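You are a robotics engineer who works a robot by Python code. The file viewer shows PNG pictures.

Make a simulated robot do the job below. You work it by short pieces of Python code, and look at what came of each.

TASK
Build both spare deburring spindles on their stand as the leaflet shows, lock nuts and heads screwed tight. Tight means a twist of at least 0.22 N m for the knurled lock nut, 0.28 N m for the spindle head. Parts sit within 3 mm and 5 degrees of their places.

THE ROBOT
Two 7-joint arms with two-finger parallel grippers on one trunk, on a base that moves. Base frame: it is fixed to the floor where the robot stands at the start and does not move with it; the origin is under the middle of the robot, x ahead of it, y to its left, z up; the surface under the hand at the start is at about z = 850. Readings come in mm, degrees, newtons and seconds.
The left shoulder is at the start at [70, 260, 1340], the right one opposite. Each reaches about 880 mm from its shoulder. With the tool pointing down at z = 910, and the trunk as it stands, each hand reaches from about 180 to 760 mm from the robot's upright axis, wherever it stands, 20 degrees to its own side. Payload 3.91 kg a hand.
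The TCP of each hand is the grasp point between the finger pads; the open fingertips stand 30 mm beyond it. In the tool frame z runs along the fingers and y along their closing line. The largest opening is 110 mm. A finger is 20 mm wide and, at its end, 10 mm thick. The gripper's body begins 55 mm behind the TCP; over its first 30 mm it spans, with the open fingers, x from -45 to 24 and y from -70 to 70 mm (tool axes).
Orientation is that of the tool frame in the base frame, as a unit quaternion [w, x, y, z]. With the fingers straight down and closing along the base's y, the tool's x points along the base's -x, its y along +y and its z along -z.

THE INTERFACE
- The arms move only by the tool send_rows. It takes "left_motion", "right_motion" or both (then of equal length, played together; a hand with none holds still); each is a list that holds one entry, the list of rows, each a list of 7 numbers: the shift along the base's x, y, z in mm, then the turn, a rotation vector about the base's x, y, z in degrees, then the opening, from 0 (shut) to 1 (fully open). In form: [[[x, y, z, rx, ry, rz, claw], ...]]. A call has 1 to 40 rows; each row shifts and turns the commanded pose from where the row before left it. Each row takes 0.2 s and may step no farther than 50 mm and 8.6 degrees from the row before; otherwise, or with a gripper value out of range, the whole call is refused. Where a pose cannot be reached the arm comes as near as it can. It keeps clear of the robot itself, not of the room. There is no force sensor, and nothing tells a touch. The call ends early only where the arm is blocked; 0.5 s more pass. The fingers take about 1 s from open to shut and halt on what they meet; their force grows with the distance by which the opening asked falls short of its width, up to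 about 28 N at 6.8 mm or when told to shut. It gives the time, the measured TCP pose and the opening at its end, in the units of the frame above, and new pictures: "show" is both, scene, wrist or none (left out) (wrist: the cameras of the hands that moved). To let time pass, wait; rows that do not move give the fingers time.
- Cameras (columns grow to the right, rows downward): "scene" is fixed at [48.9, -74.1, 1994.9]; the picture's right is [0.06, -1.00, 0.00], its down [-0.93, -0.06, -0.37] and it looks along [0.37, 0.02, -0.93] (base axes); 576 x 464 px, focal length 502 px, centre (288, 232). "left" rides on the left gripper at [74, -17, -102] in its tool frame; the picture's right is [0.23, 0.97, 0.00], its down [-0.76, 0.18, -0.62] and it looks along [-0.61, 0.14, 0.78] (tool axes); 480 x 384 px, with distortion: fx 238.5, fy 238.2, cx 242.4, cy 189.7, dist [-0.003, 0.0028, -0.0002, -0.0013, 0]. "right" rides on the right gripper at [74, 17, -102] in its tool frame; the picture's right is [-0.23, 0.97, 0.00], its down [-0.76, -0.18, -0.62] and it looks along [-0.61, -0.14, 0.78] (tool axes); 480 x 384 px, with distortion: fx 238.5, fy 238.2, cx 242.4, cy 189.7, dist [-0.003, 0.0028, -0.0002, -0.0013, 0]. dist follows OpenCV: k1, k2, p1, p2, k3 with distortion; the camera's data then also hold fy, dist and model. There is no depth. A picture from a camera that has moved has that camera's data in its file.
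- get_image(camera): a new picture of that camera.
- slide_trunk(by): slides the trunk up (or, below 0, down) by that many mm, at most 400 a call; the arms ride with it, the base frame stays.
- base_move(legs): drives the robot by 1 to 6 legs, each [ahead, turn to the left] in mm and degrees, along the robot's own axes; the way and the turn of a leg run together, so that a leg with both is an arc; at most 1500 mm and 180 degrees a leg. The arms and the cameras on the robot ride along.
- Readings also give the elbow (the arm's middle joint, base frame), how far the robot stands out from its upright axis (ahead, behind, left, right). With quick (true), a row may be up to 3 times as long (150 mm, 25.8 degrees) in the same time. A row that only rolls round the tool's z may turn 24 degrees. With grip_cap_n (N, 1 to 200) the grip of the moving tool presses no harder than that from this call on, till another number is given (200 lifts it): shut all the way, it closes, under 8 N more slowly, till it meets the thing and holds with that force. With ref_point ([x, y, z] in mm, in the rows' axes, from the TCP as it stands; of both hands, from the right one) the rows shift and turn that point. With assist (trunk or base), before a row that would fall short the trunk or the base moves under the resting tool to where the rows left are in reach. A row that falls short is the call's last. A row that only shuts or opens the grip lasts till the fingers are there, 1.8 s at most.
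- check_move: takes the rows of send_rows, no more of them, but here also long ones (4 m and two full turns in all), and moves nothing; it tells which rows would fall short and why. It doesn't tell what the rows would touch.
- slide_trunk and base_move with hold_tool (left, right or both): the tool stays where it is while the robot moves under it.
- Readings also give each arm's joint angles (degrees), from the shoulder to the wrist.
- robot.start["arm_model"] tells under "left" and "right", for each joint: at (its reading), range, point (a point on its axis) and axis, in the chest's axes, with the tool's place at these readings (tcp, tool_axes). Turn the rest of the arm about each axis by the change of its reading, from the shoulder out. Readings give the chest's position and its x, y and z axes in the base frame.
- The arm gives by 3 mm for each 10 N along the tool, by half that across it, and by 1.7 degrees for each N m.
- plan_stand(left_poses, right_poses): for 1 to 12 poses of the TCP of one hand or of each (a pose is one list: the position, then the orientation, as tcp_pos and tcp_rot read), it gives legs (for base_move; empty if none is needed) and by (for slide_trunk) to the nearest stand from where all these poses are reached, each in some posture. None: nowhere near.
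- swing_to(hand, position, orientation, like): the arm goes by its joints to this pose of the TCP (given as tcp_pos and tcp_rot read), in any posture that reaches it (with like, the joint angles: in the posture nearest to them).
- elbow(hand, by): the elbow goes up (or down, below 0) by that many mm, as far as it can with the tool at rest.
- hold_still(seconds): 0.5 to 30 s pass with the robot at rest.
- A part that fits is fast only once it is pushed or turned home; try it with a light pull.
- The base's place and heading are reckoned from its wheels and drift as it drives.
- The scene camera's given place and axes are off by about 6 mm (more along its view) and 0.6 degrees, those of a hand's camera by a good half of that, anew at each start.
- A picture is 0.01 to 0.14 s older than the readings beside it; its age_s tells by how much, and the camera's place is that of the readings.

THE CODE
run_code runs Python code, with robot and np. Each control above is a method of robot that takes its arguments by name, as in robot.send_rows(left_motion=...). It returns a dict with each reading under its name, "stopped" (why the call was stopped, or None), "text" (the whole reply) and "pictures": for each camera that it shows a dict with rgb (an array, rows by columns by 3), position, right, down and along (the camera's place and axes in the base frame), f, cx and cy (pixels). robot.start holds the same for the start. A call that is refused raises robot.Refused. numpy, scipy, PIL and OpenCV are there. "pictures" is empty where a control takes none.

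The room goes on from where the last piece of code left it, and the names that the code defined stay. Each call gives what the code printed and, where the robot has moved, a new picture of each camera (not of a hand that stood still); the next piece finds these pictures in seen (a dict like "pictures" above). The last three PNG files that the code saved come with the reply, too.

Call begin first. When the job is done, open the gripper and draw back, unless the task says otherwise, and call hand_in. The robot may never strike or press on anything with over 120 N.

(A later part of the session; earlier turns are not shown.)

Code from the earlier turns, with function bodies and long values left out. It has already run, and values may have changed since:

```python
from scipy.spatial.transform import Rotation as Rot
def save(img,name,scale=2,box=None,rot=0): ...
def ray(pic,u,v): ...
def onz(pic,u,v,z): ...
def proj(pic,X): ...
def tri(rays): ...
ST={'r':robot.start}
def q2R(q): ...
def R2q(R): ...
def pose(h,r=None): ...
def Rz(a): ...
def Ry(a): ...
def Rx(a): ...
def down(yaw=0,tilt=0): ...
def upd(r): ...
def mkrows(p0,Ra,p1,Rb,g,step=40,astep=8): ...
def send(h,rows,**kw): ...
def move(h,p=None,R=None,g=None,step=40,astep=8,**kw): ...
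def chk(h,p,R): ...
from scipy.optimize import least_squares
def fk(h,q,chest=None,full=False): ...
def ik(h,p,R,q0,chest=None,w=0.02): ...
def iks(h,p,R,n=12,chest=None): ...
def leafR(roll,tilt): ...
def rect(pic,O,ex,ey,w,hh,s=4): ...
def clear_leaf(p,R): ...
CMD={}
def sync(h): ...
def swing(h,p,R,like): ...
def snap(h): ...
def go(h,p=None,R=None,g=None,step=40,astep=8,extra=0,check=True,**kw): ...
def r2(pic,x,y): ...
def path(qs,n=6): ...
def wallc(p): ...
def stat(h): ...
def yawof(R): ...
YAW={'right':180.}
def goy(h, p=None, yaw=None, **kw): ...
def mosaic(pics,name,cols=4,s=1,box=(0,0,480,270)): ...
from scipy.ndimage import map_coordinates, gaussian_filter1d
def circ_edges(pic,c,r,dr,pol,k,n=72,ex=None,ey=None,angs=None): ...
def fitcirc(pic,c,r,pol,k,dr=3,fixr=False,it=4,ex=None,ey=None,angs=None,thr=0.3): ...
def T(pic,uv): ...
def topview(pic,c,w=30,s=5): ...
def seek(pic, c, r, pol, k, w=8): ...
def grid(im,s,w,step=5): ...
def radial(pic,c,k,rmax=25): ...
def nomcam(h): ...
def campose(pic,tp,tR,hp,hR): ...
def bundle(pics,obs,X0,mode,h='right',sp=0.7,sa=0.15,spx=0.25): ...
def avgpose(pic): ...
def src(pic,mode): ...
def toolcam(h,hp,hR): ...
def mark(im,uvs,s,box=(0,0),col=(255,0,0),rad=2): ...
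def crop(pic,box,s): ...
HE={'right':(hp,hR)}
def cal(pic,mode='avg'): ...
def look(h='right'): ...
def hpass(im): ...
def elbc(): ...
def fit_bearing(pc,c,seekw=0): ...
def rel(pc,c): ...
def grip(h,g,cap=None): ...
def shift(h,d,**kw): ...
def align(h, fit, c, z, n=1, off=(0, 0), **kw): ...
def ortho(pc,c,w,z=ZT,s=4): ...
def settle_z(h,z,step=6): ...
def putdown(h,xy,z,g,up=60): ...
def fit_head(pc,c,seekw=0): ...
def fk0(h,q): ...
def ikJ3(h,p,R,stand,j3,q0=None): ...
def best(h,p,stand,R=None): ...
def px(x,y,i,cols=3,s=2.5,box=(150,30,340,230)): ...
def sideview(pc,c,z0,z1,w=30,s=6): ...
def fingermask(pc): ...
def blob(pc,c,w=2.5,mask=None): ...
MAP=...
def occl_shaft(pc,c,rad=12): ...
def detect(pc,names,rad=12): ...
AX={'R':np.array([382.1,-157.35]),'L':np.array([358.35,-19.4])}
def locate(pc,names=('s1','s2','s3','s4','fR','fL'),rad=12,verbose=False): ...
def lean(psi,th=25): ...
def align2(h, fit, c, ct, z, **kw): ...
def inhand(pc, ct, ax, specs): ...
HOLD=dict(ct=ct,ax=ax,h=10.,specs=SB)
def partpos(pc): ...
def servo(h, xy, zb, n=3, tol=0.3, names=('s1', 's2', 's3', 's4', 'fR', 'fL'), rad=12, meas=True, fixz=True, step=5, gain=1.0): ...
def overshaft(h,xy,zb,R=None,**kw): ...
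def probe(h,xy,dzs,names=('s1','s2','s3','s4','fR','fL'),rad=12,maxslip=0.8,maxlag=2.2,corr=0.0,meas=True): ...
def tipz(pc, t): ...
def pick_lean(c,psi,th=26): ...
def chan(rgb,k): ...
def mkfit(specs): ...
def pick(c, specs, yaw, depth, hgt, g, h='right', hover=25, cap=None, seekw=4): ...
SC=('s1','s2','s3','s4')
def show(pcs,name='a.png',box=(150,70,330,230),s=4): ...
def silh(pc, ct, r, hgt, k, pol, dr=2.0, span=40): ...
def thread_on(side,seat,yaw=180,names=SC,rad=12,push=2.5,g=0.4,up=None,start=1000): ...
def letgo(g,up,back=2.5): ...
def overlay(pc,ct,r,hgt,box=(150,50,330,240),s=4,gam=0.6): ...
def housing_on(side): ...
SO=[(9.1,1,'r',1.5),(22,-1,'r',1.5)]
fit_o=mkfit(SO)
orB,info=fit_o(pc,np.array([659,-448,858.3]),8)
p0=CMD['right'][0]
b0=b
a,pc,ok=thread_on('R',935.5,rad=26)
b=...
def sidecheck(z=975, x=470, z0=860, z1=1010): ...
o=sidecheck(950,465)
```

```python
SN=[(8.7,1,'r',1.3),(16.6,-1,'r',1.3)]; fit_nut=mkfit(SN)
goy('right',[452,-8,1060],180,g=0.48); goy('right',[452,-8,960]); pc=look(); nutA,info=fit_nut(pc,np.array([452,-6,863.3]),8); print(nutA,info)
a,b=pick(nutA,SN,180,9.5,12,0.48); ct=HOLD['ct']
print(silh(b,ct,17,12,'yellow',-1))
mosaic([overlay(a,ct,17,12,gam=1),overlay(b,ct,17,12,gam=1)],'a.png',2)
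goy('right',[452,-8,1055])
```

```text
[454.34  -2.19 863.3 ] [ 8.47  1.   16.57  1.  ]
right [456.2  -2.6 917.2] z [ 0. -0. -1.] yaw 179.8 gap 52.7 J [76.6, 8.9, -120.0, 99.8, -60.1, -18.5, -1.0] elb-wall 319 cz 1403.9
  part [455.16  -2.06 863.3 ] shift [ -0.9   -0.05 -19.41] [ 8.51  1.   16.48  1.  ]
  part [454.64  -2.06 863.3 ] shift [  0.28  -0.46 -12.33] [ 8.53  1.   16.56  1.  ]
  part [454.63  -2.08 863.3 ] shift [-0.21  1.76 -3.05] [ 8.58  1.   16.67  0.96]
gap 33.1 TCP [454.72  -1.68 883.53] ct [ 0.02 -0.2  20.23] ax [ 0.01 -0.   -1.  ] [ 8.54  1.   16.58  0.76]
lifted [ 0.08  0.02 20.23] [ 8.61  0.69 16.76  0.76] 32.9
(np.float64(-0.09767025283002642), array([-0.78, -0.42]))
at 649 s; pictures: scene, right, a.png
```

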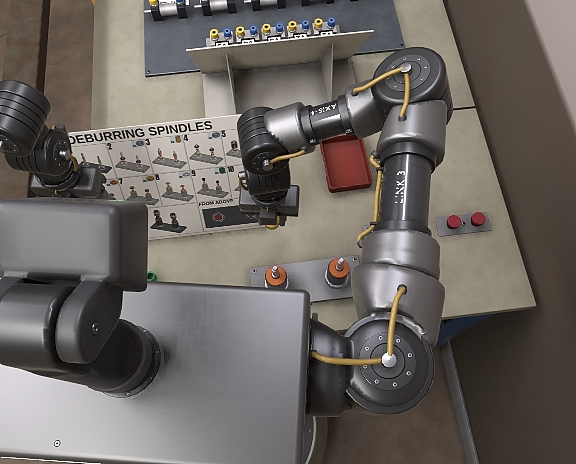

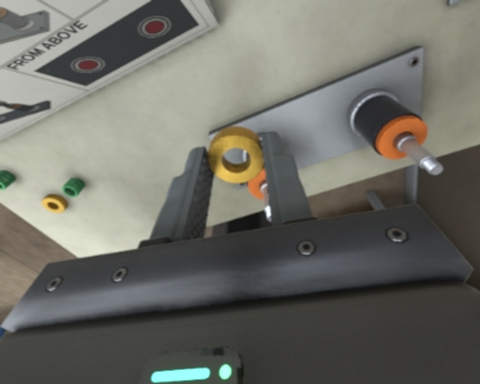

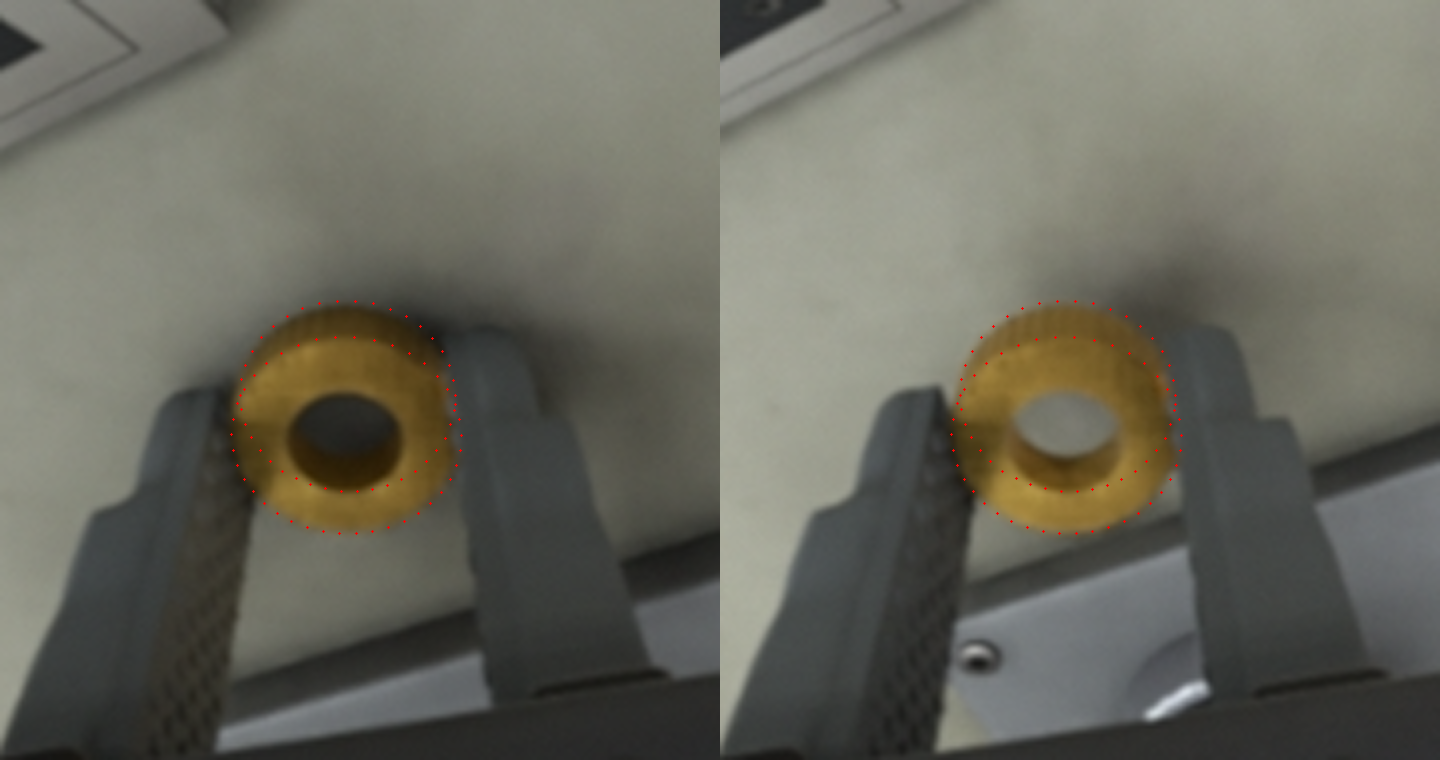

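```python
HOLD['ct']=np.array([0.0,-0.15,20.2])
def start_thread(side,yaw,ztouch,first=1000):
    xy=AX[side]
    goy('right',np.r_[xy,first+10+HOLD['h']+HOLD['ct'][2]],180); goy('right',None,yaw); stat('right')
    pc=servo('right',xy,first,names=SC,n=2,tol=0.5,gain=0.7,meas=False,rad=26)
    if ztouch+4<first:
        if ztouch<975: shift('right',[0,0,-15],step=5); pc=servo('right',xy,first-15,names=SC,n=1,tol=0.7,gain=0.7,meas=False,rad=26)
        shift('right',[0,0,ztouch+4-(partpos(pc)[2]-HOLD['h'])],step=5)
    pc=servo('right',xy,ztouch+4,names=SC,n=4,tol=0.35,gain=0.7,meas=False,rad=26); a=pc
    pc,ok=probe('right',xy,[1.5]*9,SC,rad=26,maxlag=1.8,corr=0.3,meas=False)
    return a,pc
a,pc=start_thread('R',330,951); show([a,pc])
```

```text
right [ 381.5 -159.4 1042. ] z [-0.  0. -1.] yaw -30.0 gap 32.9 J [87.0, 36.5, -116.3, 136.5, -71.5, -21.7, -143.8] elb-wall 160 cz 1414.2
  bottom z 1009.4 err [ 0.69 -1.33] lm 1  lag [ 0.8  -1.23 -0.58]
  bottom z 1000.0 err [-0.09 -0.61] lm 1  lag [ 0.53 -1.45 -0.58]
  bottom z 999.8 err [-0.32  0.53] lm 1  lag [ 0.21 -0.71 -0.76]
  bottom z 985.9 err [0.54 0.33] lm 1  lag [ 1.09 -0.89  0.32]
  bottom z 953.9 err [0.31 0.27] lm 1  lag [ 0.87 -0.97 -0.81]
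  bottom z 955.2 err [0.68 0.21] lm 1  lag [ 1.42 -0.84 -0.57]
  bottom z 955.1 err [-0.16 -0.02] lm 1  lag [ 1.06 -0.94 -0.51]
  bottom z 953.4 err [-0.23 -0.06] lm 1 slip [0. 0. 0.] lag -0.1 gap 32.9 
  bottom z 952.1 err [-1.07 -0.05] lm 1 slip [0. 0. 0.] lag 0.1 gap 32.9 
  bottom z 950.4 err [-0.74 -0.47] lm 1 slip [0. 0. 0.] lag -0.1 gap 32.9 
  bottom z 950.0 err [-0.44  0.6 ] lm 1 slip [0. 0. 0.] lag 1.0 gap 32.9 
  bottom z 948.1 err [-0.41 -0.25] lm 1 slip [0. 0. 0.] lag 0.6 gap 32.8 
  bottom z 947.9 err [-0.46 -0.28] lm 1 slip [0. 0. 0.] lag 1.9 gap 33.1 
  -> contact
at 663 s; pictures: scene, right, a.png
```

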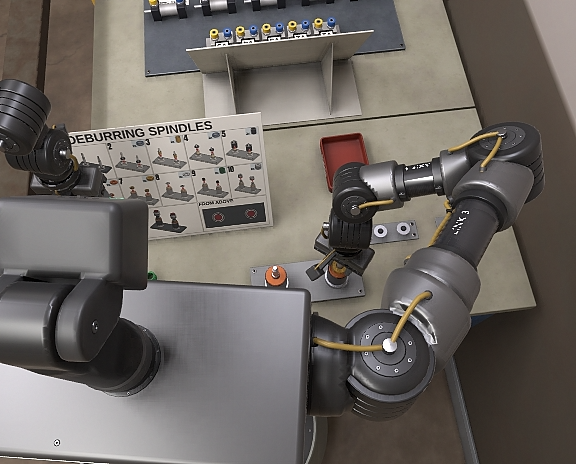

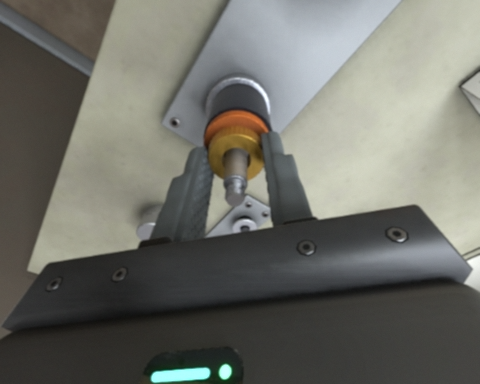

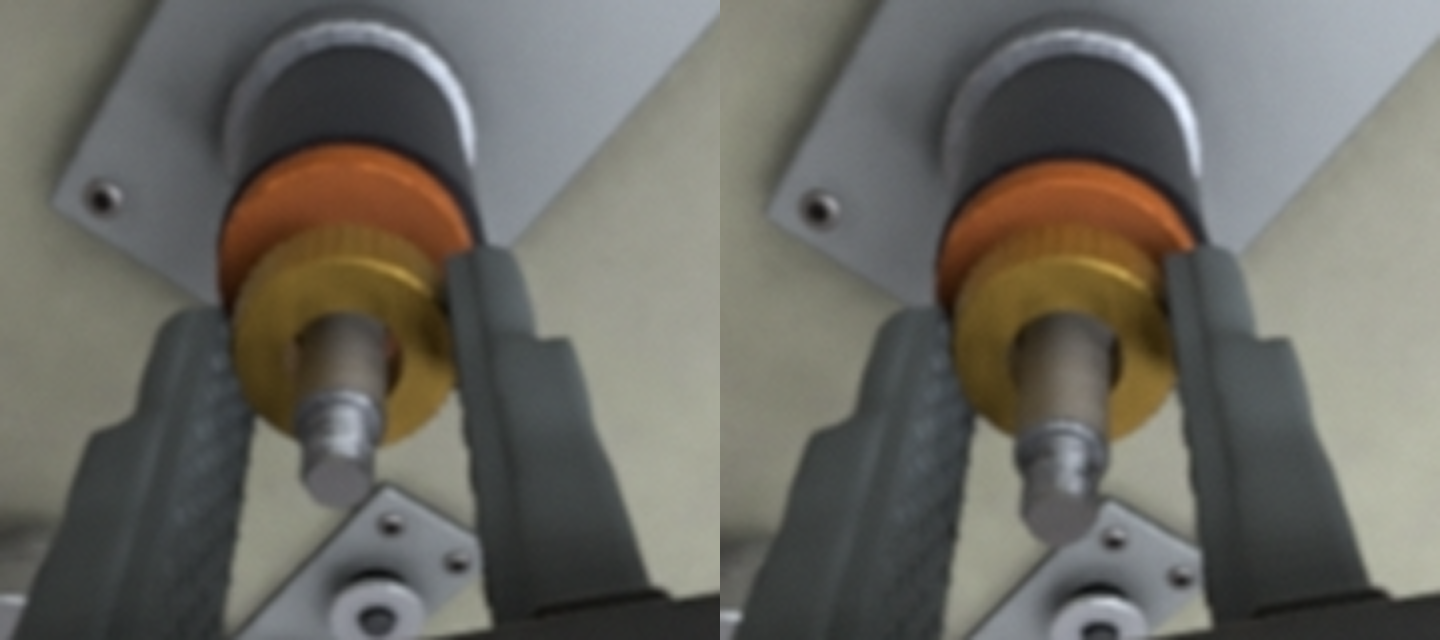

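```python
def wrap(a): return (a+180)%360-180
def state(side,h='right'):
    pc=locate(look(h),SC,26); p=partpos(pc)
    return dict(pc=pc,zb=p[2]-HOLD['h'],e=p[:2]-AX[side],lagz=pc['P'][2]-CMD[h][0][2],lagy=wrap(yawof(pc['R'])-YAW[h]),lagr=wrap(yawof(pc['Rt'])-YAW[h]),gap=pc['gap'],dxy=pc['P'][:2]-CMD[h][0][:2])
def pst(s): print('  yaw %.0f bottom %.1f err %s lagz %.1f twist lag %.2f (%.2f) gap %.1f dxy %s lm %d J7 %.0f'%(YAW['right'],s['zb'],s['e'],s['lagz'],s['lagy'],s['lagr'],s['gap'],s['dxy'],s['pc']['nlm'],s['pc']['q'][6]))
def turn(side,dyaw,dz=0,dxy=(0,0),astep=6):
    h='right'; p0,Ra=CMD[h]; y1=YAW[h]+dyaw; Rb=down(y1)
    ct=HOLD['ct']*[1,1,0]; p1=p0+Ra@ct-Rb@ct+np.r_[dxy,dz]
    go(h,p1,Rb,astep=astep,check=True); YAW[h]=y1
    s=state(side); pst(s); return s
s=state('R'); pst(s); SS_=[s]
for i in range(9):
    s=turn('R',-30,dz=np.clip(s['lagz']-1.8,-0.5,0.5)*0.5-0.15); SS_.append(s)
    if s['lagy']>0.8: break
show([SS_[0]['pc'],SS_[3]['pc'],SS_[6]['pc'],SS_[-1]['pc']])
```

```text
yaw 330 bottom 947.9 err [-0.46 -0.28] lagz 1.3 twist lag -0.10 (-0.02) gap 33.1 dxy [-0.15 -1.19] lm 1 J7 -152
  yaw 300 bottom 947.8 err [-0.33 -0.66] lagz 1.6 twist lag 0.39 (0.41) gap 33.1 dxy [ 0.01 -1.6 ] lm 0 J7 -123
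  yaw 270 bottom 947.8 err [-0.07  0.04] lagz 1.9 twist lag 0.29 (0.32) gap 33.1 dxy [ 0.24 -0.93] lm 1 J7 -93
  yaw 240 bottom 947.9 err [-0.12 -0.02] lagz 2.1 twist lag -0.05 (0.00) gap 33.1 dxy [ 0.18 -0.99] lm 1 J7 -63
  yaw 210 bottom 947.6 err [-0.06 -0.28] lagz 1.8 twist lag -0.01 (0.02) gap 33.1 dxy [ 0.11 -1.26] lm 1 J7 -32
  yaw 180 bottom 947.7 err [ 0.09 -0.61] lagz 2.1 twist lag 0.16 (0.00) gap 33.1 dxy [ 0.24 -1.56] lm 3 J7 -2
  yaw 150 bottom 947.8 err [ 0.21 -0.79] lagz 2.1 twist lag -0.10 (-0.13) gap 33.1 dxy [ 0.39 -1.68] lm 3 J7 28
  yaw 120 bottom 948.2 err [-0.23 -1.  ] lagz 2.5 twist lag -0.12 (-0.16) gap 33.1 dxy [-0.03 -1.88] lm 2 J7 58
  yaw 90 bottom 948.0 err [-0.26 -0.96] lagz 2.2 twist lag 0.13 (0.08) gap 33.1 dxy [-0.01 -1.78] lm 2 J7 88
  yaw 60 bottom 947.4 err [-0.52 -0.65] lagz 1.6 twist lag 0.18 (0.00) gap 33.1 dxy [-0.15 -1.4 ] lm 3 J7 118
at 676 s; pictures: scene, right, a.png
```

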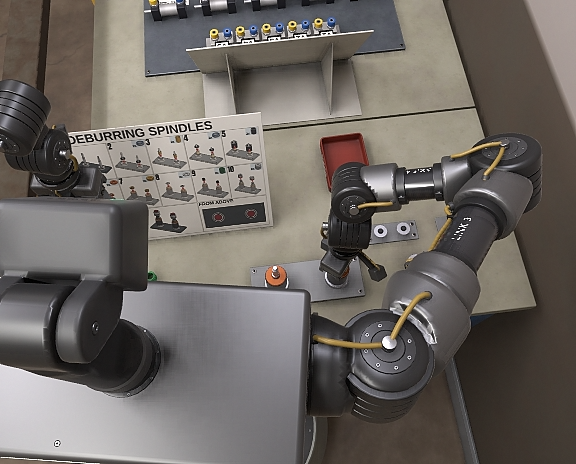

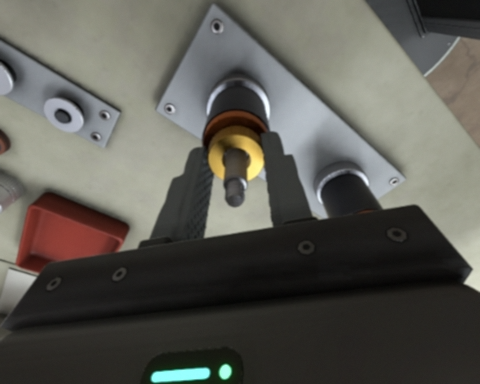

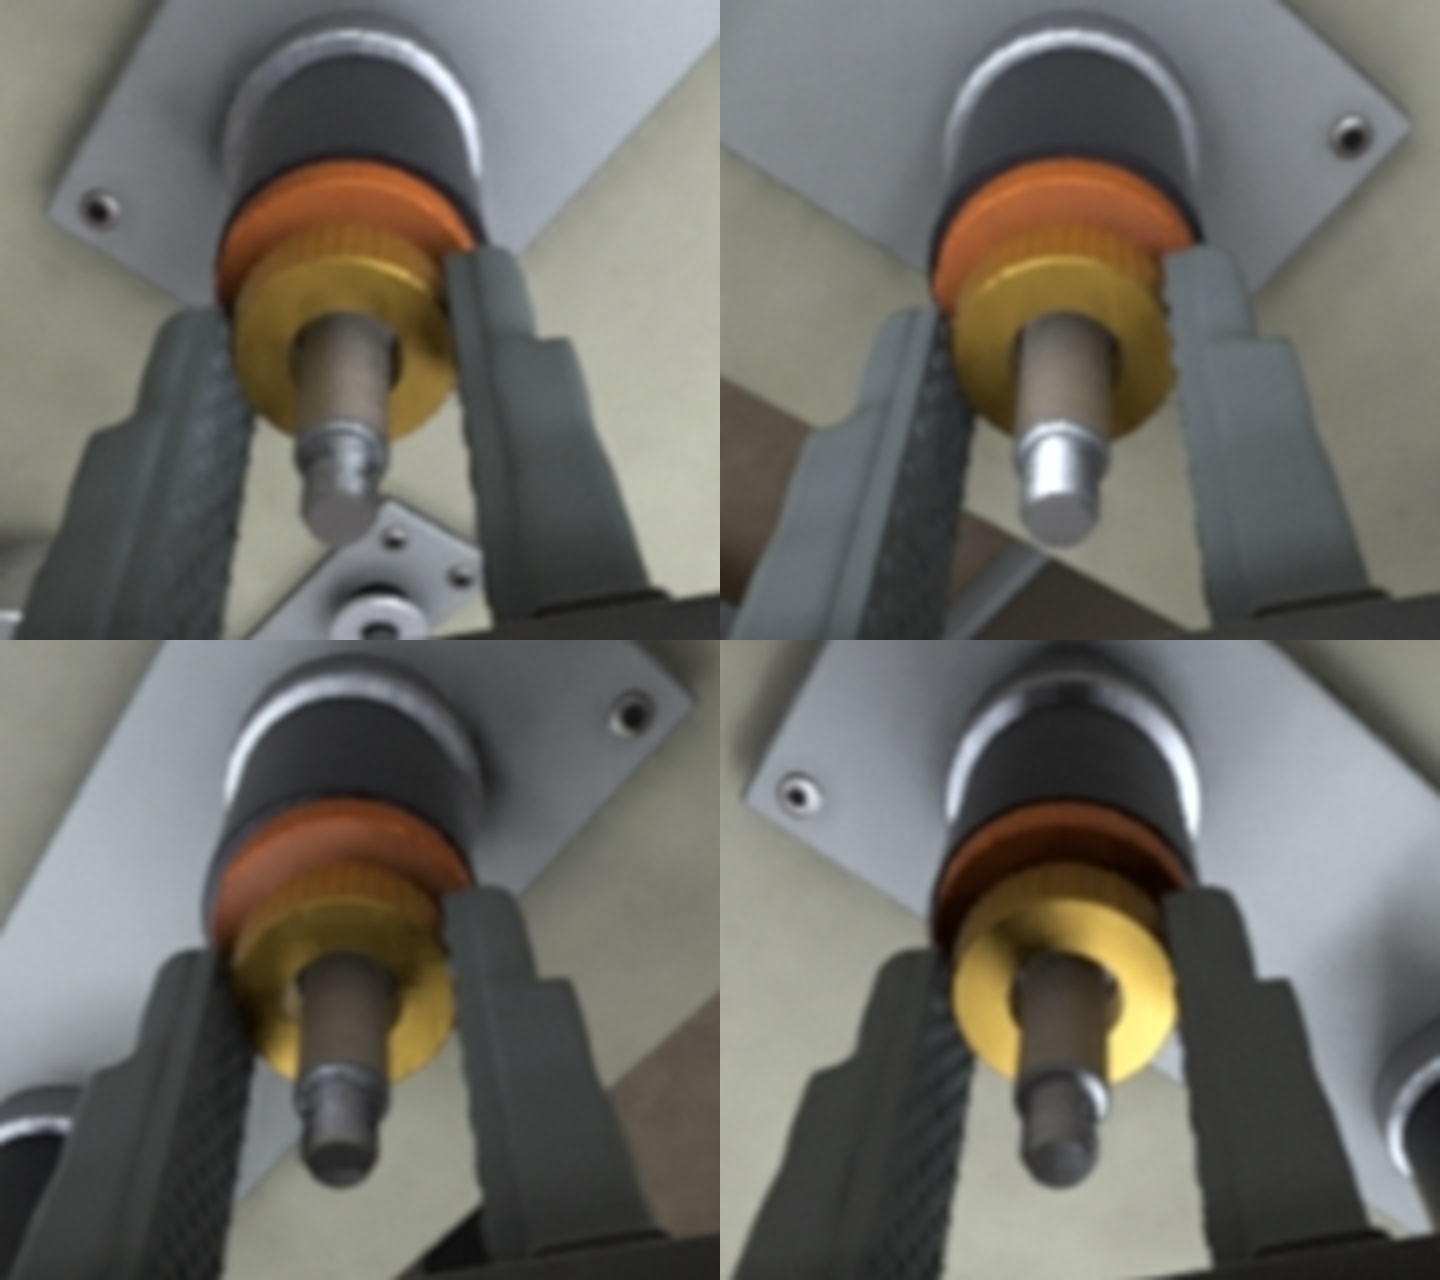

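```python
s=turn('R',-22,dz=-0.5,dxy=(0.3,0.6)); s=turn('R',-22,dz=-0.3)
for i in range(3):
    shift('right',[0,0,2],check=False); s=state('R'); pst(s)
    if s['zb']>949: break
```

```text
yaw 38 bottom 947.0 err [-0.62 -0.4 ] lagz 1.7 twist lag 0.03 (-0.08) gap 33.1 dxy [-0.57 -1.82] lm 3 J7 140
  yaw 16 bottom 947.4 err [-0.7  -0.52] lagz 2.4 twist lag 0.15 (0.21) gap 33.1 dxy [-0.63 -2.  ] lm 1 J7 161
  yaw 16 bottom 947.5 err [-0.78 -0.44] lagz 0.4 twist lag 0.13 (0.21) gap 33.1 dxy [-0.71 -1.92] lm 1 J7 161
  yaw 16 bottom 947.0 err [-0.68 -0.58] lagz -2.0 twist lag -0.02 (-0.02) gap 33.1 dxy [-0.69 -2.11] lm 1 J7 163
  !! off by [-1.01 -2.54 -3.61] [-0.02  0.11 -0.02]
  yaw 16 bottom 947.0 err [-0.67 -0.53] lagz -4.0 twist lag -0.03 (-0.02) gap 33.1 dxy [-0.67 -2.07] lm 1 J7 163
at 680 s; pictures: scene, right
```

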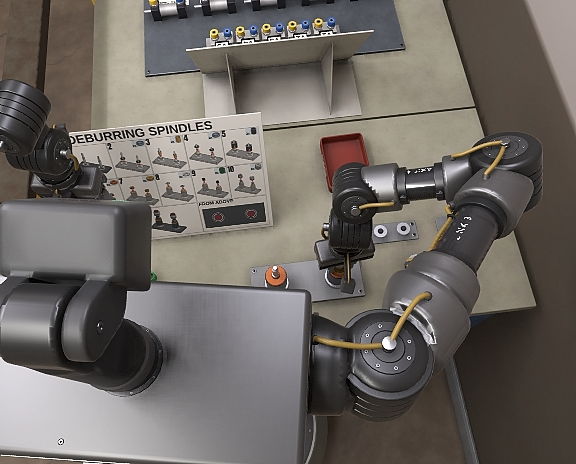

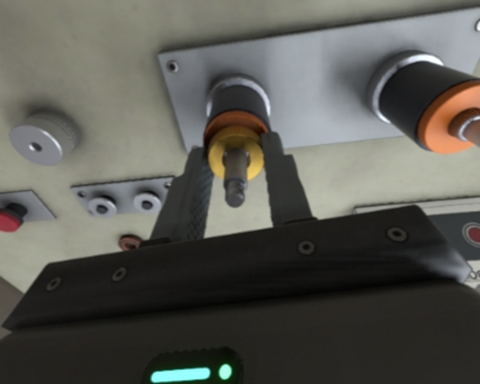

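```python
def axis_z(pc,side,fit,z):
    for i in range(2):
        c,info=fit(pc,np.r_[AX[side],z],0); o,d=ray(pc,*proj(pc,c)[0])
        t=((AX[side]-o[:2])@d[:2])/(d[:2]@d[:2]); z=(o+t*d)[2]
    return z,info
def centre(side,ztcp,n=3,tol=0.3):
    for i in range(n+1):
        pc=locate(look(),SC,26); d=np.r_[AX[side],ztcp]-(pc['P']+pc['R']@np.array([0,-0.15,0]))
        if i==n or (np.linalg.norm(d[:2])<tol and abs(d[2])<0.7): break
        shift('right',d*[0.7,0.7,1],check=False,step=5)
    return pc,d
def rewind(side,yaw,gopen,zb,depth,cap=None,lift=2.0):
    # open, wind the wrist back, centre, grip again
    grip('right',gopen); shift('right',[0,0,lift],check=False)
    goy('right',None,yaw,astep=8.5)
    zt=zb+HOLD['h']+30-depth; pc,d=centre(side,zt)
    HOLD['ct']=np.array([0,-0.15,pc['P'][2]-zb-HOLD['h']]); lag=pc['P'][2]-CMD['right'][0][2]
    gp=grip('right',0,cap); print('regrip: off',d,'gap',gp,'free lag %.1f'%lag); return pc,lag
shift('right',[0,0,-3.5],check=False); zb=947.1
pc,lag0=rewind('R',335,0.42,zb,9); print(axis_z(pc,'R',fit_nut,zb+12))
def stroke(side,yend,lag0,pitch,chunk=40,stop=0.6,pre=0.8):
    s=state(side); pst(s); out=[s]
    while YAW['right']-yend>5:
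        d=min(chunk,YAW['right']-yend)
        s=turn(side,-d,dz=0.5*np.clip(s['lagz']-lag0-pre,-1,1)-pitch*d/360); out.append(s)
        if s['lagy']>stop: break
    return out
o=stroke('R',15,lag0,1.0)
```

```text
regrip: off [ 0.2  -0.88 -1.15] gap 32.2 free lag 0.4
(np.float64(958.6806325860182), array([ 8.69,  0.72, 16.25,  0.57]))
  yaw 335 bottom 946.7 err [-0.72 -0.35] lagz 0.0 twist lag -0.08 (-0.07) gap 32.2 dxy [ 0.22 -1.32] lm 1 J7 -157
  yaw 295 bottom 946.9 err [0.26 0.17] lagz 0.8 twist lag 0.06 (0.07) gap 32.2 dxy [ 1.24 -0.88] lm 0 J7 -118
  yaw 255 bottom 946.7 err [0.09 0.28] lagz 0.9 twist lag 0.36 (0.46) gap 32.2 dxy [ 0.99 -0.8 ] lm 1 J7 -78
  yaw 215 bottom 947.4 err [0.32 0.25] lagz 1.9 twist lag 0.04 (0.02) gap 32.2 dxy [ 1.16 -0.8 ] lm 1 J7 -37
  yaw 175 bottom 946.5 err [ 0.3 -0.5] lagz 0.8 twist lag 0.13 (0.07) gap 32.2 dxy [ 1.08 -1.54] lm 3 J7 2
  yaw 135 bottom 946.3 err [ 0.13 -0.91] lagz 0.9 twist lag 0.02 (-0.03) gap 32.2 dxy [ 0.87 -1.84] lm 2 J7 44
  yaw 95 bottom 946.4 err [-0.24 -1.02] lagz 1.3 twist lag 0.15 (0.11) gap 32.2 dxy [ 0.57 -1.85] lm 2 J7 83
  yaw 55 bottom 946.1 err [-0.76 -0.64] lagz 1.1 twist lag 0.02 (-0.08) gap 32.2 dxy [ 0.13 -1.45] lm 3 J7 123
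  yaw 15 bottom 945.8 err [-0.81 -0.56] lagz 1.0 twist lag 0.31 (0.29) gap 32.2 dxy [ 0.17 -1.45] lm 1 J7 162
at 708 s; pictures: scene
```

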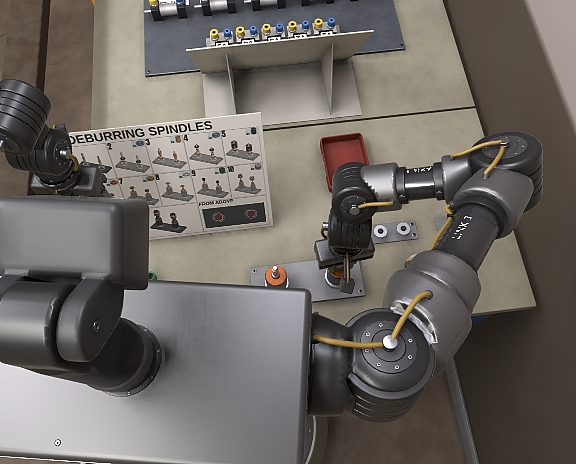

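```python
AX['R']=np.array([381.9,-157.7])
def pst_short(o): print('   bottoms',np.array([s['zb'] for s in o]).round(1),'twist',np.array([s['lagy'] for s in o]).round(2),'lagz',np.array([s['lagz'] for s in o]).round(1),'gap',[s['gap'] for s in o][::4],'yaw',YAW['right'])
_pst=pst
def screw(side,o,n,y0,y1,gopen,depth,fit,pitch=1.0,chunk=40,stop=0.6):
    global pst
    pst=lambda s:None
    try:
        for k in range(n):
            zb=float(np.mean([s['zb'] for s in o[-2:]]))
            pc,lag0=rewind(side,y0,gopen,zb,depth); print('   top by camera %.1f'%axis_z(pc,side,fit,zb+HOLD['h'])[0])
            o=stroke(side,y1,lag0,pitch,chunk,stop); pst_short(o)
            if o[-1]['lagy']>stop: break
    finally: pst=_pst
    return o
o=screw('R',o,3,335,15,0.42,9,fit_nut)
show([o[0]['pc'],o[-1]['pc']])
```

```text
regrip: off [0.49 0.27 0.44] gap 32.9 free lag 0.7
   top by camera 956.9
   bottoms [946.  945.6] twist [0.3  0.61] lagz [0.7 0.9] gap [32.9] yaw 295.0
at 723 s; pictures: scene, right, a.png
```

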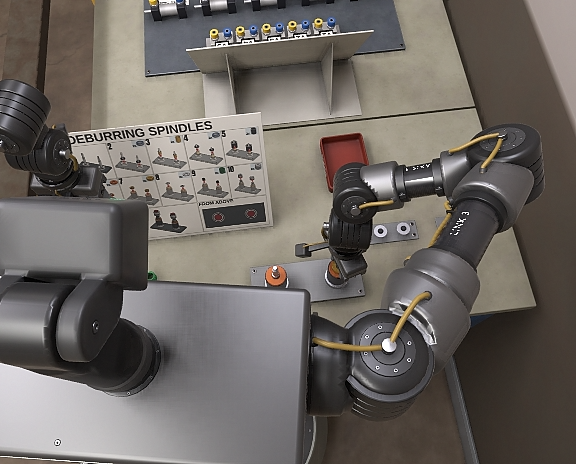

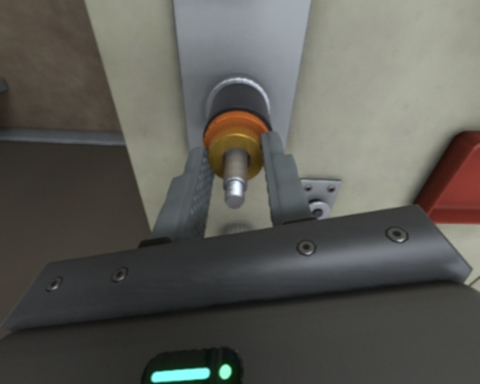

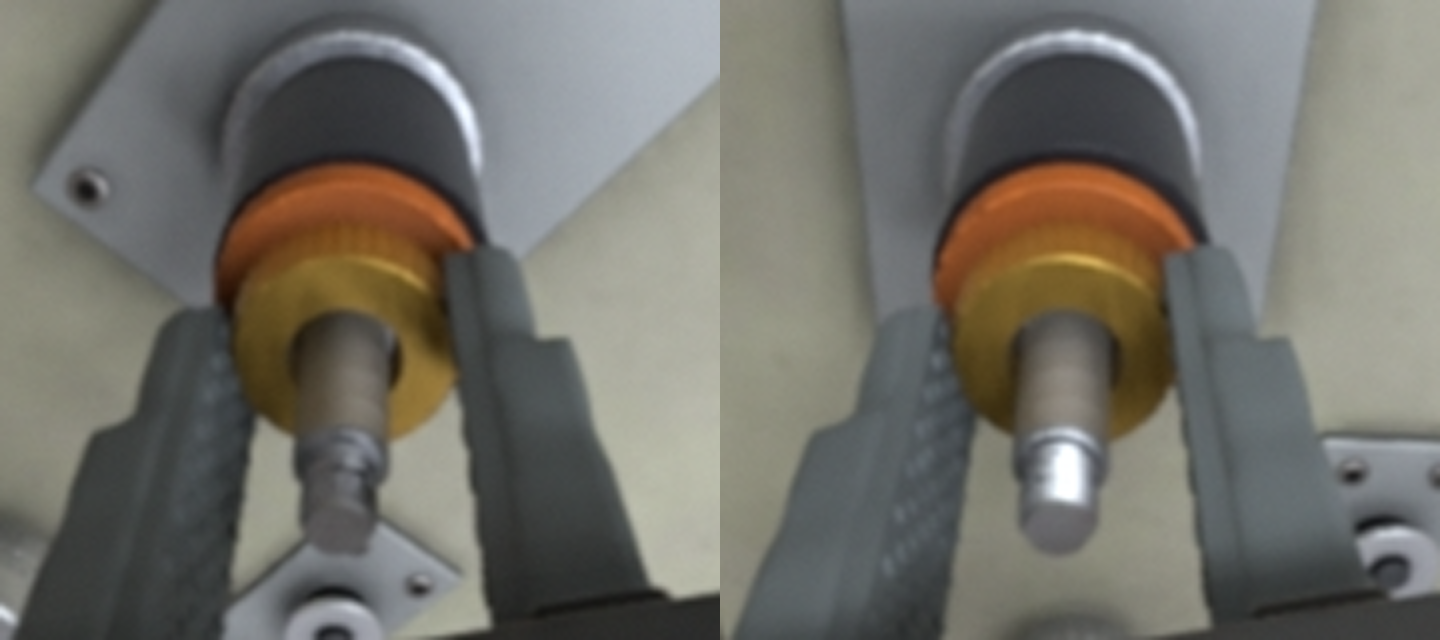

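```python
def knurl(pc,r,z0,z1,span=35,k='gray'):
    hp_=HE['right'][0]; a0=np.degrees(np.arctan2(hp_[1],hp_[0])); ang=a0+np.arange(-span,span,0.5); ct=HOLD['ct']
    zs=ct[2]+np.linspace(z0,z1,10); a=np.radians(ang)
    pts=np.stack([np.broadcast_to(ct[0]+r*np.cos(a),(10,len(a))),np.broadcast_to(ct[1]+r*np.sin(a),(10,len(a))),np.broadcast_to(zs[:,None],(10,len(a)))],-1)
    uv=proj(pc,pc['P']+pts.reshape(-1,3)@pc['R'].T); pr=map_coordinates(chan(pc['rgb'],k),[uv[:,1],uv[:,0]],order=3).reshape(10,-1).mean(0)
    pr=(pr-gaussian_filter1d(pr,10))*np.hanning(len(pr)); return ang,pr
def kphase(pc,N,*a,**k):
    ang,pr=knurl(pc,*a,**k); z=(pr*np.exp(-1j*N*np.radians(ang))).sum()/len(ang)*4; return np.degrees(np.angle(z))/N,abs(z)
ct_save=HOLD['ct'].copy(); HOLD['ct']=np.array([0,-0.15,20.2])
Ns=np.arange(20,70); amp=np.mean([[kphase(s['pc'],N,16.8,3,10)[1] for N in Ns] for s in SS_],0); NK=Ns[amp.argmax()]; print(NK,amp.round(1))
print([np.round(kphase(s['pc'],NK,16.8,3,10),1).tolist() for s in SS_])
HOLD['ct']=ct_save
```

```text
39 [0.3 0.3 0.4 0.4 0.4 0.5 0.5 0.5 0.5 0.5 0.4 0.4 0.4 0.5 0.7 1.  1.2 1.4 1.5 1.6 1.5 1.5 1.3 1.2 1.  0.8 0.6 0.4 0.3 0.2 0.2 0.1 0.1 0.1 0.1 0.1 0.1 0.1 0.1
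 0.1 0.1 0.1 0.1 0.1 0.1 0.1 0.1 0.1 0.1 0.1]
[[3.5, 2.4], [3.0, 1.1], [0.5, 1.1], [-0.1, 2.0], [0.0, 2.6], [0.3, 1.8], [0.9, 1.4], [1.1, 1.2], [1.7, 0.8], [1.4, 1.1]]
at 723 s; pictures: none, as the robot has not moved
```

```python
KN=dict(N=40,r=16.8,z0=3,z1=10)
def pst_short(o):
    print('   bottoms',np.array([s['zb'] for s in o]).round(1),'twist',np.array([s['lagy'] for s in o]).round(2),'lagz',np.array([s['lagz'] for s in o]).round(1),'gap',[s['gap'] for s in o][::4],'yaw',YAW['right'])
    print('   knurl',np.array([kphase(s['pc'],KN['N'],KN['r'],KN['z0'],KN['z1'])[0] for s in o]).round(1))
pst=lambda s:None
o=stroke('R',15,0.7,1.0,40,0.85); pst_short(o); pst=_pst
if o[-1]['lagy']<0.85: o=screw('R',o,3,335,15,0.42,9,fit_nut,stop=0.85)
show([o[0]['pc'],o[-1]['pc']])
```

```text
bottoms [945.6 945.6 945.2 945.5 945.3 945.5 945.  945.1] twist [0.61 0.33 0.63 0.48 0.4  0.75 0.74 0.45] lagz [0.9 1.3 1.1 1.7 1.5 1.8 1.3 1.6] gap [32.9, 32.9] yaw 15.0
   knurl [3.6 0.9 0.7 0.9 1.4 1.5 1.5 3.8]
regrip: off [-0.49  0.14 -0.06] gap 33.0 free lag 1.3
   top by camera 956.3
   bottoms [945.  945.  945.5 945.4 945.1] twist [0.81 0.75 0.79 0.81 0.89] lagz [1.2 1.8 2.5 2.3 2. ] gap [33.0, 33.0] yaw 175.0
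   knurl [-0.3 -1.4 -3.9 -3.6 -3.1]
at 756 s; pictures: scene, right, a.png
```

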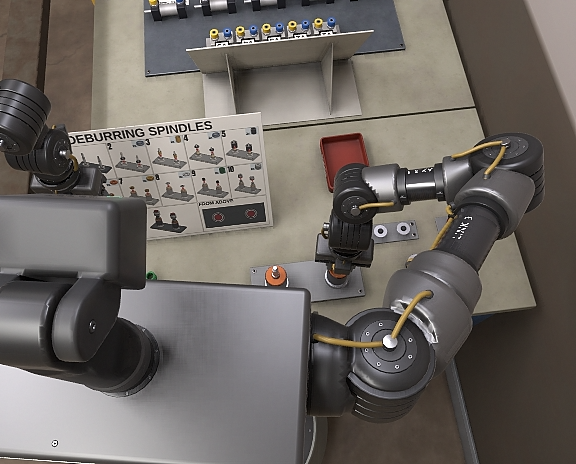

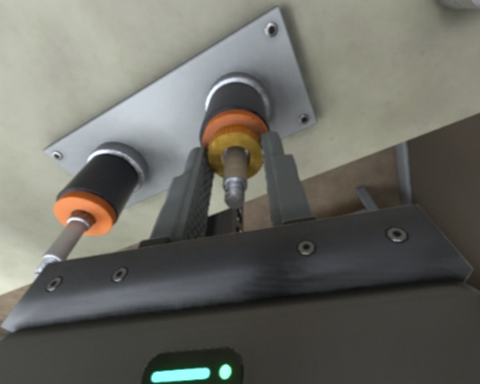

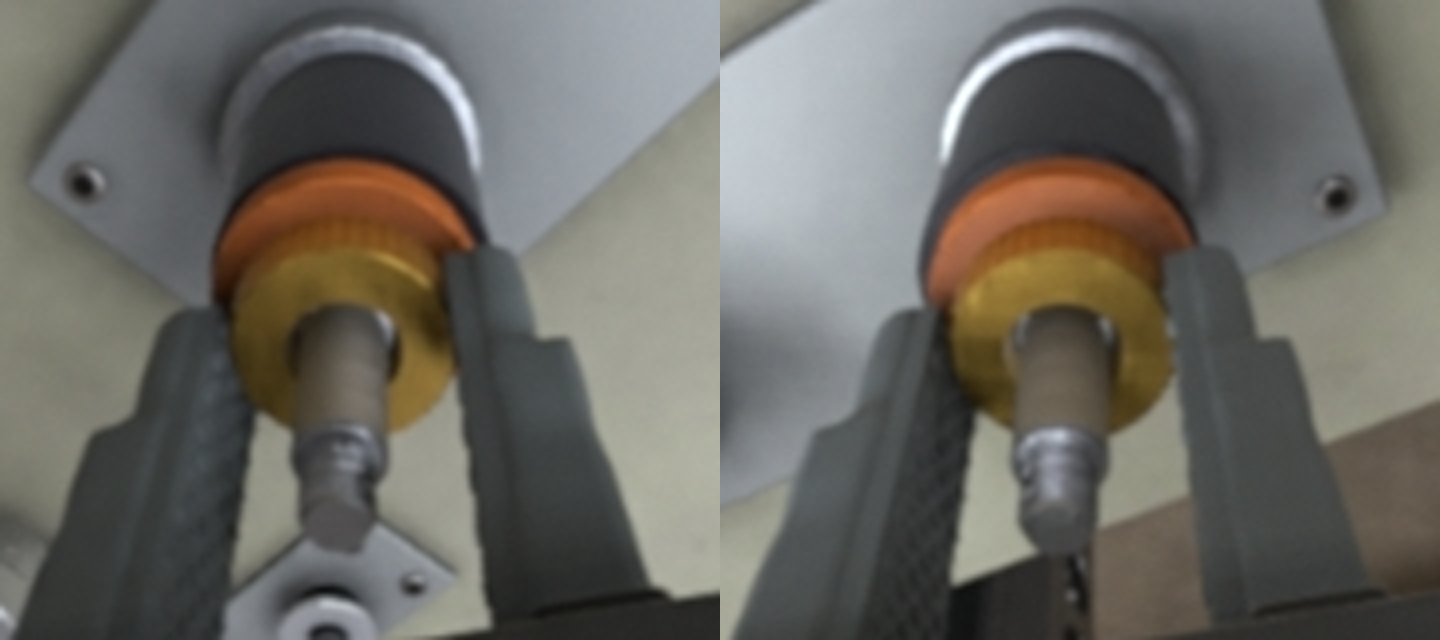

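```python
def stroke(side,yend,lag0,pitch,chunk=40,stop=0.6,pre=0.8,base=None):
    s=state(side); out=[s]; base=s['lagy'] if base is None else base; s['tw']=s['lagy']-base
    while YAW['right']-yend>5:
        d=min(chunk,YAW['right']-yend)
        s=turn(side,-d,dz=0.5*np.clip(s['lagz']-lag0-pre,-1,1)-pitch*d/360,astep=5.001); s['tw']=s['lagy']-base; out.append(s)
        if s['tw']>stop: break
    return out
def pst_short(o):
    print('   bottoms',np.array([s['zb'] for s in o]).round(1),'twist',np.array([s['tw'] for s in o]).round(2),'base %.2f'%(o[0]['lagy']-o[0]['tw']),'lagz',np.array([s['lagz'] for s in o]).round(1),'gap',[s['gap'] for s in o][::4],'yaw',YAW['right'])
    print('   knurl',np.array([kphase(s['pc'],KN['N'],KN['r'],KN['z0'],KN['z1'])[0] for s in o]).round(1))
def screw(side,o,n,y0,y1,gopen,depth,fit,pitch=1.0,chunk=40,stop=0.6,zoff=0.3):
    for k in range(n):
        zb=float(np.mean([axis_z(s['pc'],side,fit,s['zb']+HOLD['h'])[0] for s in o[-3:]]))-HOLD['h']+zoff
        pc,lag0=rewind(side,y0,gopen,zb,depth); print('   assumed top %.1f, by camera %.1f'%(zb+HOLD['h'],axis_z(pc,side,fit,zb+HOLD['h'])[0]))
        o=stroke(side,y1,lag0,pitch,chunk,stop); pst_short(o)
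        if o[-1]['tw']>stop: break
    return o
pst=lambda s:None
o=stroke('R',15,1.3,1.0,40,0.6,base=0.8); pst_short(o)
if o[-1]['tw']<0.6: o=screw('R',o,3,335,15,0.42,9,fit_nut)
show([o[0]['pc'],o[-1]['pc']])
```

```text
bottoms [945.2 945.2 945.3 944.5 944.2] twist [0.09 0.36 0.22 0.32 0.03] base 0.80 lagz [2.1 2.2 2.3 1.6 1.6] gap [33.0, 32.9] yaw 15.0
   knurl [-2.8 -2.1 -1.1 -1.9  1. ]
regrip: off [-0.27  0.84  1.57] gap 32.2 free lag 1.3
   assumed top 956.1, by camera 955.4
  !! off by [-0.86 -1.28  1.62] [-0.01 -0.23  1.68]
   bottoms [944.3 943.8 943.7 944.2 944.3] twist [0.   0.01 0.32 0.46 0.68] base 0.88 lagz [1.6 1.4 1.8 2.6 2.6] gap [32.2, 32.2] yaw 175.0
   knurl [-3.9 -4.3  1.4  1.3  1.8]
at 785 s; pictures: scene, a.png
```

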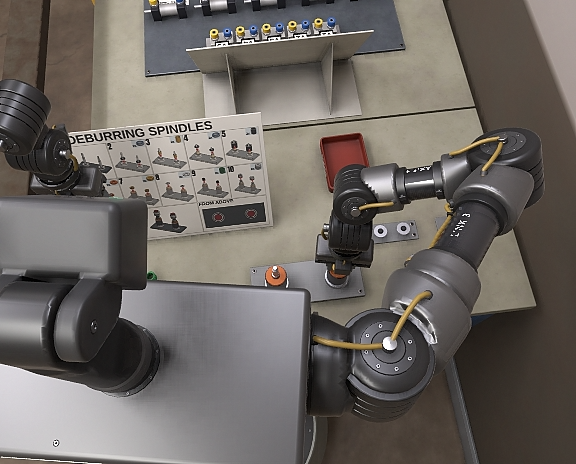

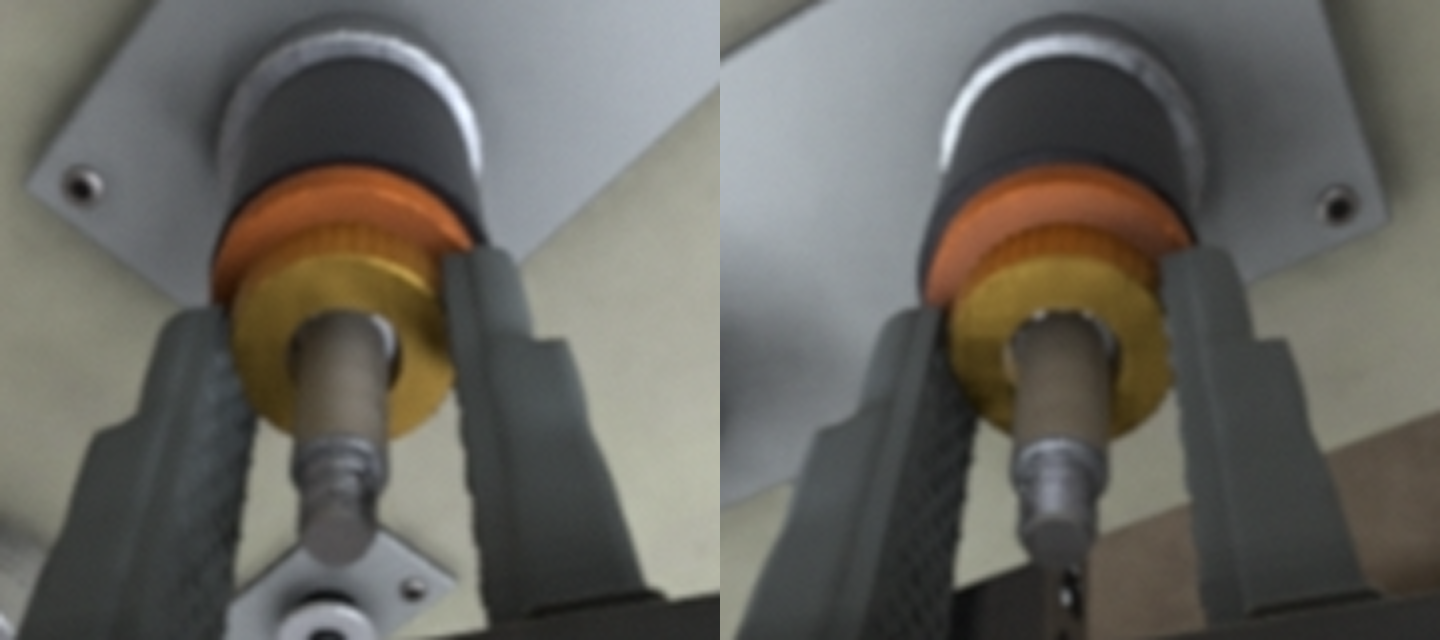

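```python
def yawvis(pc0):
    # heading from the stand's screws, with a loose prior
    D=detect(pc0,SC,26); P0,R0_=pc0['P'],pc0['R']
    def f(x):
        R=Rot.from_rotvec(np.radians(x[3:])).as_matrix()@R0_; q=campose(pc0,P0+x[:3],R,*HE['right'])
        return np.r_[np.ravel([(proj(q,MAP[k])[0]-v['uv'])/0.15 for k,v in D.items()]),x[:3]/1.0,x[3:5]/0.08,x[5]/1]
    s=least_squares(f,np.zeros(6)); return wrap(yawof(Rot.from_rotvec(np.radians(s.x[3:])).as_matrix()@R0_)-YAW['right']),len(D)
s=state('R'); _pst(s); print(yawvis(s['pc']),s['pc']['q'],kphase(s['pc'],40,16.8,3,10))
shift('right',[0,0,1],check=False); s=state('R'); _pst(s); print(yawvis(s['pc']),s['pc']['q'])
grip('right',0.42); s=state('R'); _pst(s); print(yawvis(s['pc']),s['pc']['q'],kphase(s['pc'],40,16.8,3,10))
s=turn('R',5); s=turn('R',-5); _pst(s); print(yawvis(s['pc']),s['pc']['q'],kphase(s['pc'],40,16.8,3,10),axis_z(s['pc'],'R',fit_nut,955))
print(ST['r']['text'])
```

```text
yaw 175 bottom 944.3 err [-0.44 -0.2 ] lagz 2.6 twist lag 1.56 (1.68) gap 32.2 dxy [ 0.41 -1.06] lm 3 J7 -0
(np.float64(1.53778010775153), 3) [76.6, 36.5, -117.2, 127.2, -67.0, -29.6, -0.2] (np.float64(1.8080629256989666), np.float64(1.3805373215758128))
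  !! off by [-0.86 -1.28  0.62] [-0.   -0.11  1.68]
  yaw 175 bottom 944.2 err [-0.42 -0.24] lagz 1.5 twist lag 1.55 (1.68) gap 32.2 dxy [ 0.46 -1.11] lm 3 J7 -0
(np.float64(1.498735627606095), 3) [76.6, 36.5, -117.2, 127.1, -67.0, -29.5, -0.2]
  yaw 175 bottom 945.4 err [ 1.1  -0.03] lagz 2.7 twist lag 1.04 (1.10) gap 46.3 dxy [ 1.99 -0.9 ] lm 3 J7 0
(np.float64(1.045420988495465), 3) [76.8, 36.6, -117.1, 127.1, -67.0, -29.3, 0.3] (np.float64(-0.164765696407249), np.float64(1.790894306383924))
  yaw 175 bottom 945.0 err [ 1.01 -0.07] lagz 2.3 twist lag 1.14 (1.10) gap 46.3 dxy [ 1.88 -0.94] lm 3 J7 0
(np.float64(1.1511438749037097), 3) [76.6, 36.7, -116.8, 127.0, -67.2, -29.3, 0.1] (np.float64(0.23159708933118167), np.float64(1.6378794342321186)) (np.float64(955.1760320481313), array([ 8.24,  0.53, 16.68,  0.56]))
clock: 786.9
left_tcp_pos: [428.8, 338.4, 1133.3]
left_tcp_rot: [0.0, 1.0, -0.001, 0.0]
left_finger_gap: 68.3
left_joint angles: [105.6, 37.3, -117.3, 137.3, -68.9, -4.2, 7.0]
left_elbow: [437.6, 553.5, 1487.3]
right_tcp_pos: [382.6, -157.5, 976.4]
right_tcp_rot: [-0.001, 0.999, -0.034, 0.002]
right_finger_gap: 46.3
right_joint angles: [76.6, 36.7, -116.8, 127.0, -67.2, -29.3, 0.1]
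right_elbow: [424.0, -375.3, 1325.7]
right joints allow a turn about the tool's z of: [170.0, -170.0]
trunk travel left (down, up): [-926.0, 14.0]
robot x, y, heading: [49.8, 92.1, -0.6]
stands out: [476.0, 284.0, 545.0, 541.0]
chest position: [51.2, 93.0, 1415.7]
chest axes: [[0.9999, -0.0128, -0.0002], [0.0128, 0.9999, 0.0], [0.0002, 0.0, 1.0]]
at 787 s; pictures: scene, right
```

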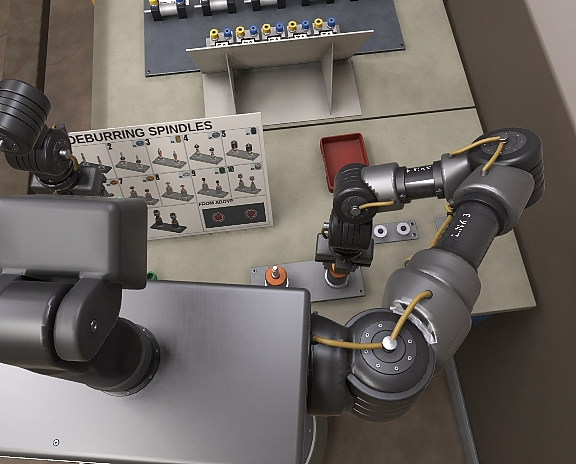

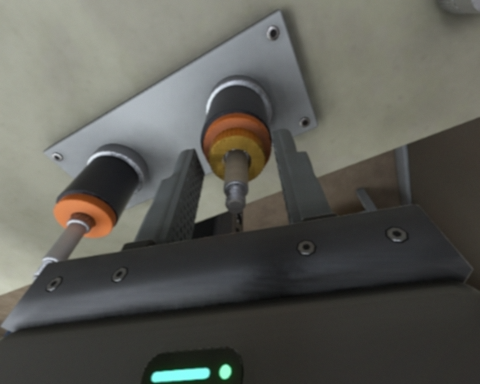

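```python
pc,d=centre('R',955.2+21); HOLD['ct']=np.array([0,-0.15,pc['P'][2]-955.2]); s=state('R'); base=s['lagy']; lag0=s['lagz']; print(base,lag0,HOLD['ct'])
print(grip('right',0))
def tighten(side,base,lag0,n,step=10,stop=1.1):
    out=[]
    for i in range(n):
        if YAW['right']-step<YMIN[side]: break
        s=turn(side,-step,dz=-step/360,astep=2.501); s['tw']=s['lagy']-base; out.append(s); v=yawvis(s['pc'])
        print('   yaw %.0f twist %.2f vis %.2f(%d) knurl %.1f/%.1f bottom %.1f lagz %.1f gap %.1f'%(YAW['right'],s['tw'],v[0]-base,v[1],*kphase(s['pc'],KN['N'],KN['r'],KN['z0'],KN['z1']),s['zb'],s['lagz']-lag0,s['gap']),s['e'])
        if s['tw']>stop: break
    return out
YMIN={'R':14,'L':42}
import builtins
o=tighten('R',base,lag0,12,step=11)
```

```text
1.1014341241297245 2.9136967595799206 [ 0.   -0.15 21.33]
32.3
  !! off by [ 1.69 -1.1   1.37] [-0.13 -0.1   1.86]
   yaw 164 twist 0.80 vis 0.81(3) knurl 1.9/1.7 bottom 942.6 lagz -0.5 gap 32.3 [ 0.11 -0.28]
   yaw 153 twist 0.34 vis 0.37(3) knurl -4.2/0.8 bottom 942.6 lagz -0.5 gap 33.2 [-0.01 -0.3 ]
  !! off by [ 1.84 -1.23  1.63] [-0.15 -0.07  1.53]
   yaw 142 twist 0.42 vis 0.49(2) knurl -2.8/1.2 bottom 942.8 lagz -0.3 gap 32.8 [ 0.08 -0.36]
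  !! off by [ 1.36 -0.75  1.56] [-0.3  -0.11  2.08]
   yaw 131 twist 0.98 vis 1.05(2) knurl -0.7/1.2 bottom 942.5 lagz -0.5 gap 32.4 [-0.49  0.31]
  !! off by [ 0.57 -1.57  2.69] [-0.26  0.02  1.59]
   yaw 120 twist 0.54 vis 0.71(2) knurl 1.8/1.1 bottom 943.3 lagz 0.3 gap 33.0 [-0.26  0.13]
   yaw 109 twist 0.14 vis 0.23(2) knurl 4.1/1.2 bottom 943.2 lagz 0.2 gap 32.5 [-0.27  0.02]
  !! off by [ 0.79 -1.43  2.75] [-0.16 -0.01  1.98]
   yaw 98 twist 0.90 vis 1.17(2) knurl -2.8/0.7 bottom 943.2 lagz 0.3 gap 32.9 [-0.36  0.26]
  !! off by [ 0.99 -1.26  2.68] [-0.32  0.17  1.62]
   yaw 87 twist 0.54 vis 0.63(2) knurl -0.3/0.8 bottom 943.0 lagz 0.1 gap 33.1 [-0.06  0.72]
  !! off by [ 2.59 -0.98  2.11] [-0.05  0.25  1.5 ]
   yaw 76 twist 0.53 vis 0.77(2) knurl 1.3/0.6 bottom 942.7 lagz -0.2 gap 32.2 [0.26 0.7 ]
  !! off by [ 2.68 -0.81  2.24] [-0.1  -0.06  1.74]
   yaw 65 twist 0.72 vis 0.78(3) knurl 4.5/0.7 bottom 942.8 lagz -0.0 gap 33.0 [0.2 1. ]
   yaw 54 twist 0.41 vis 0.43(3) knurl -3.0/0.8 bottom 942.6 lagz -0.2 gap 32.8 [-0.09  0.21]
  !! off by [ 2.45 -2.36  2.9 ] [-0.19  0.17  2.03]
   yaw 43 twist 0.95 vis 0.98(3) knurl -2.2/0.6 bottom 942.8 lagz 0.0 gap 32.6 [-0.05  0.38]
at 805 s; pictures: scene, right
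```

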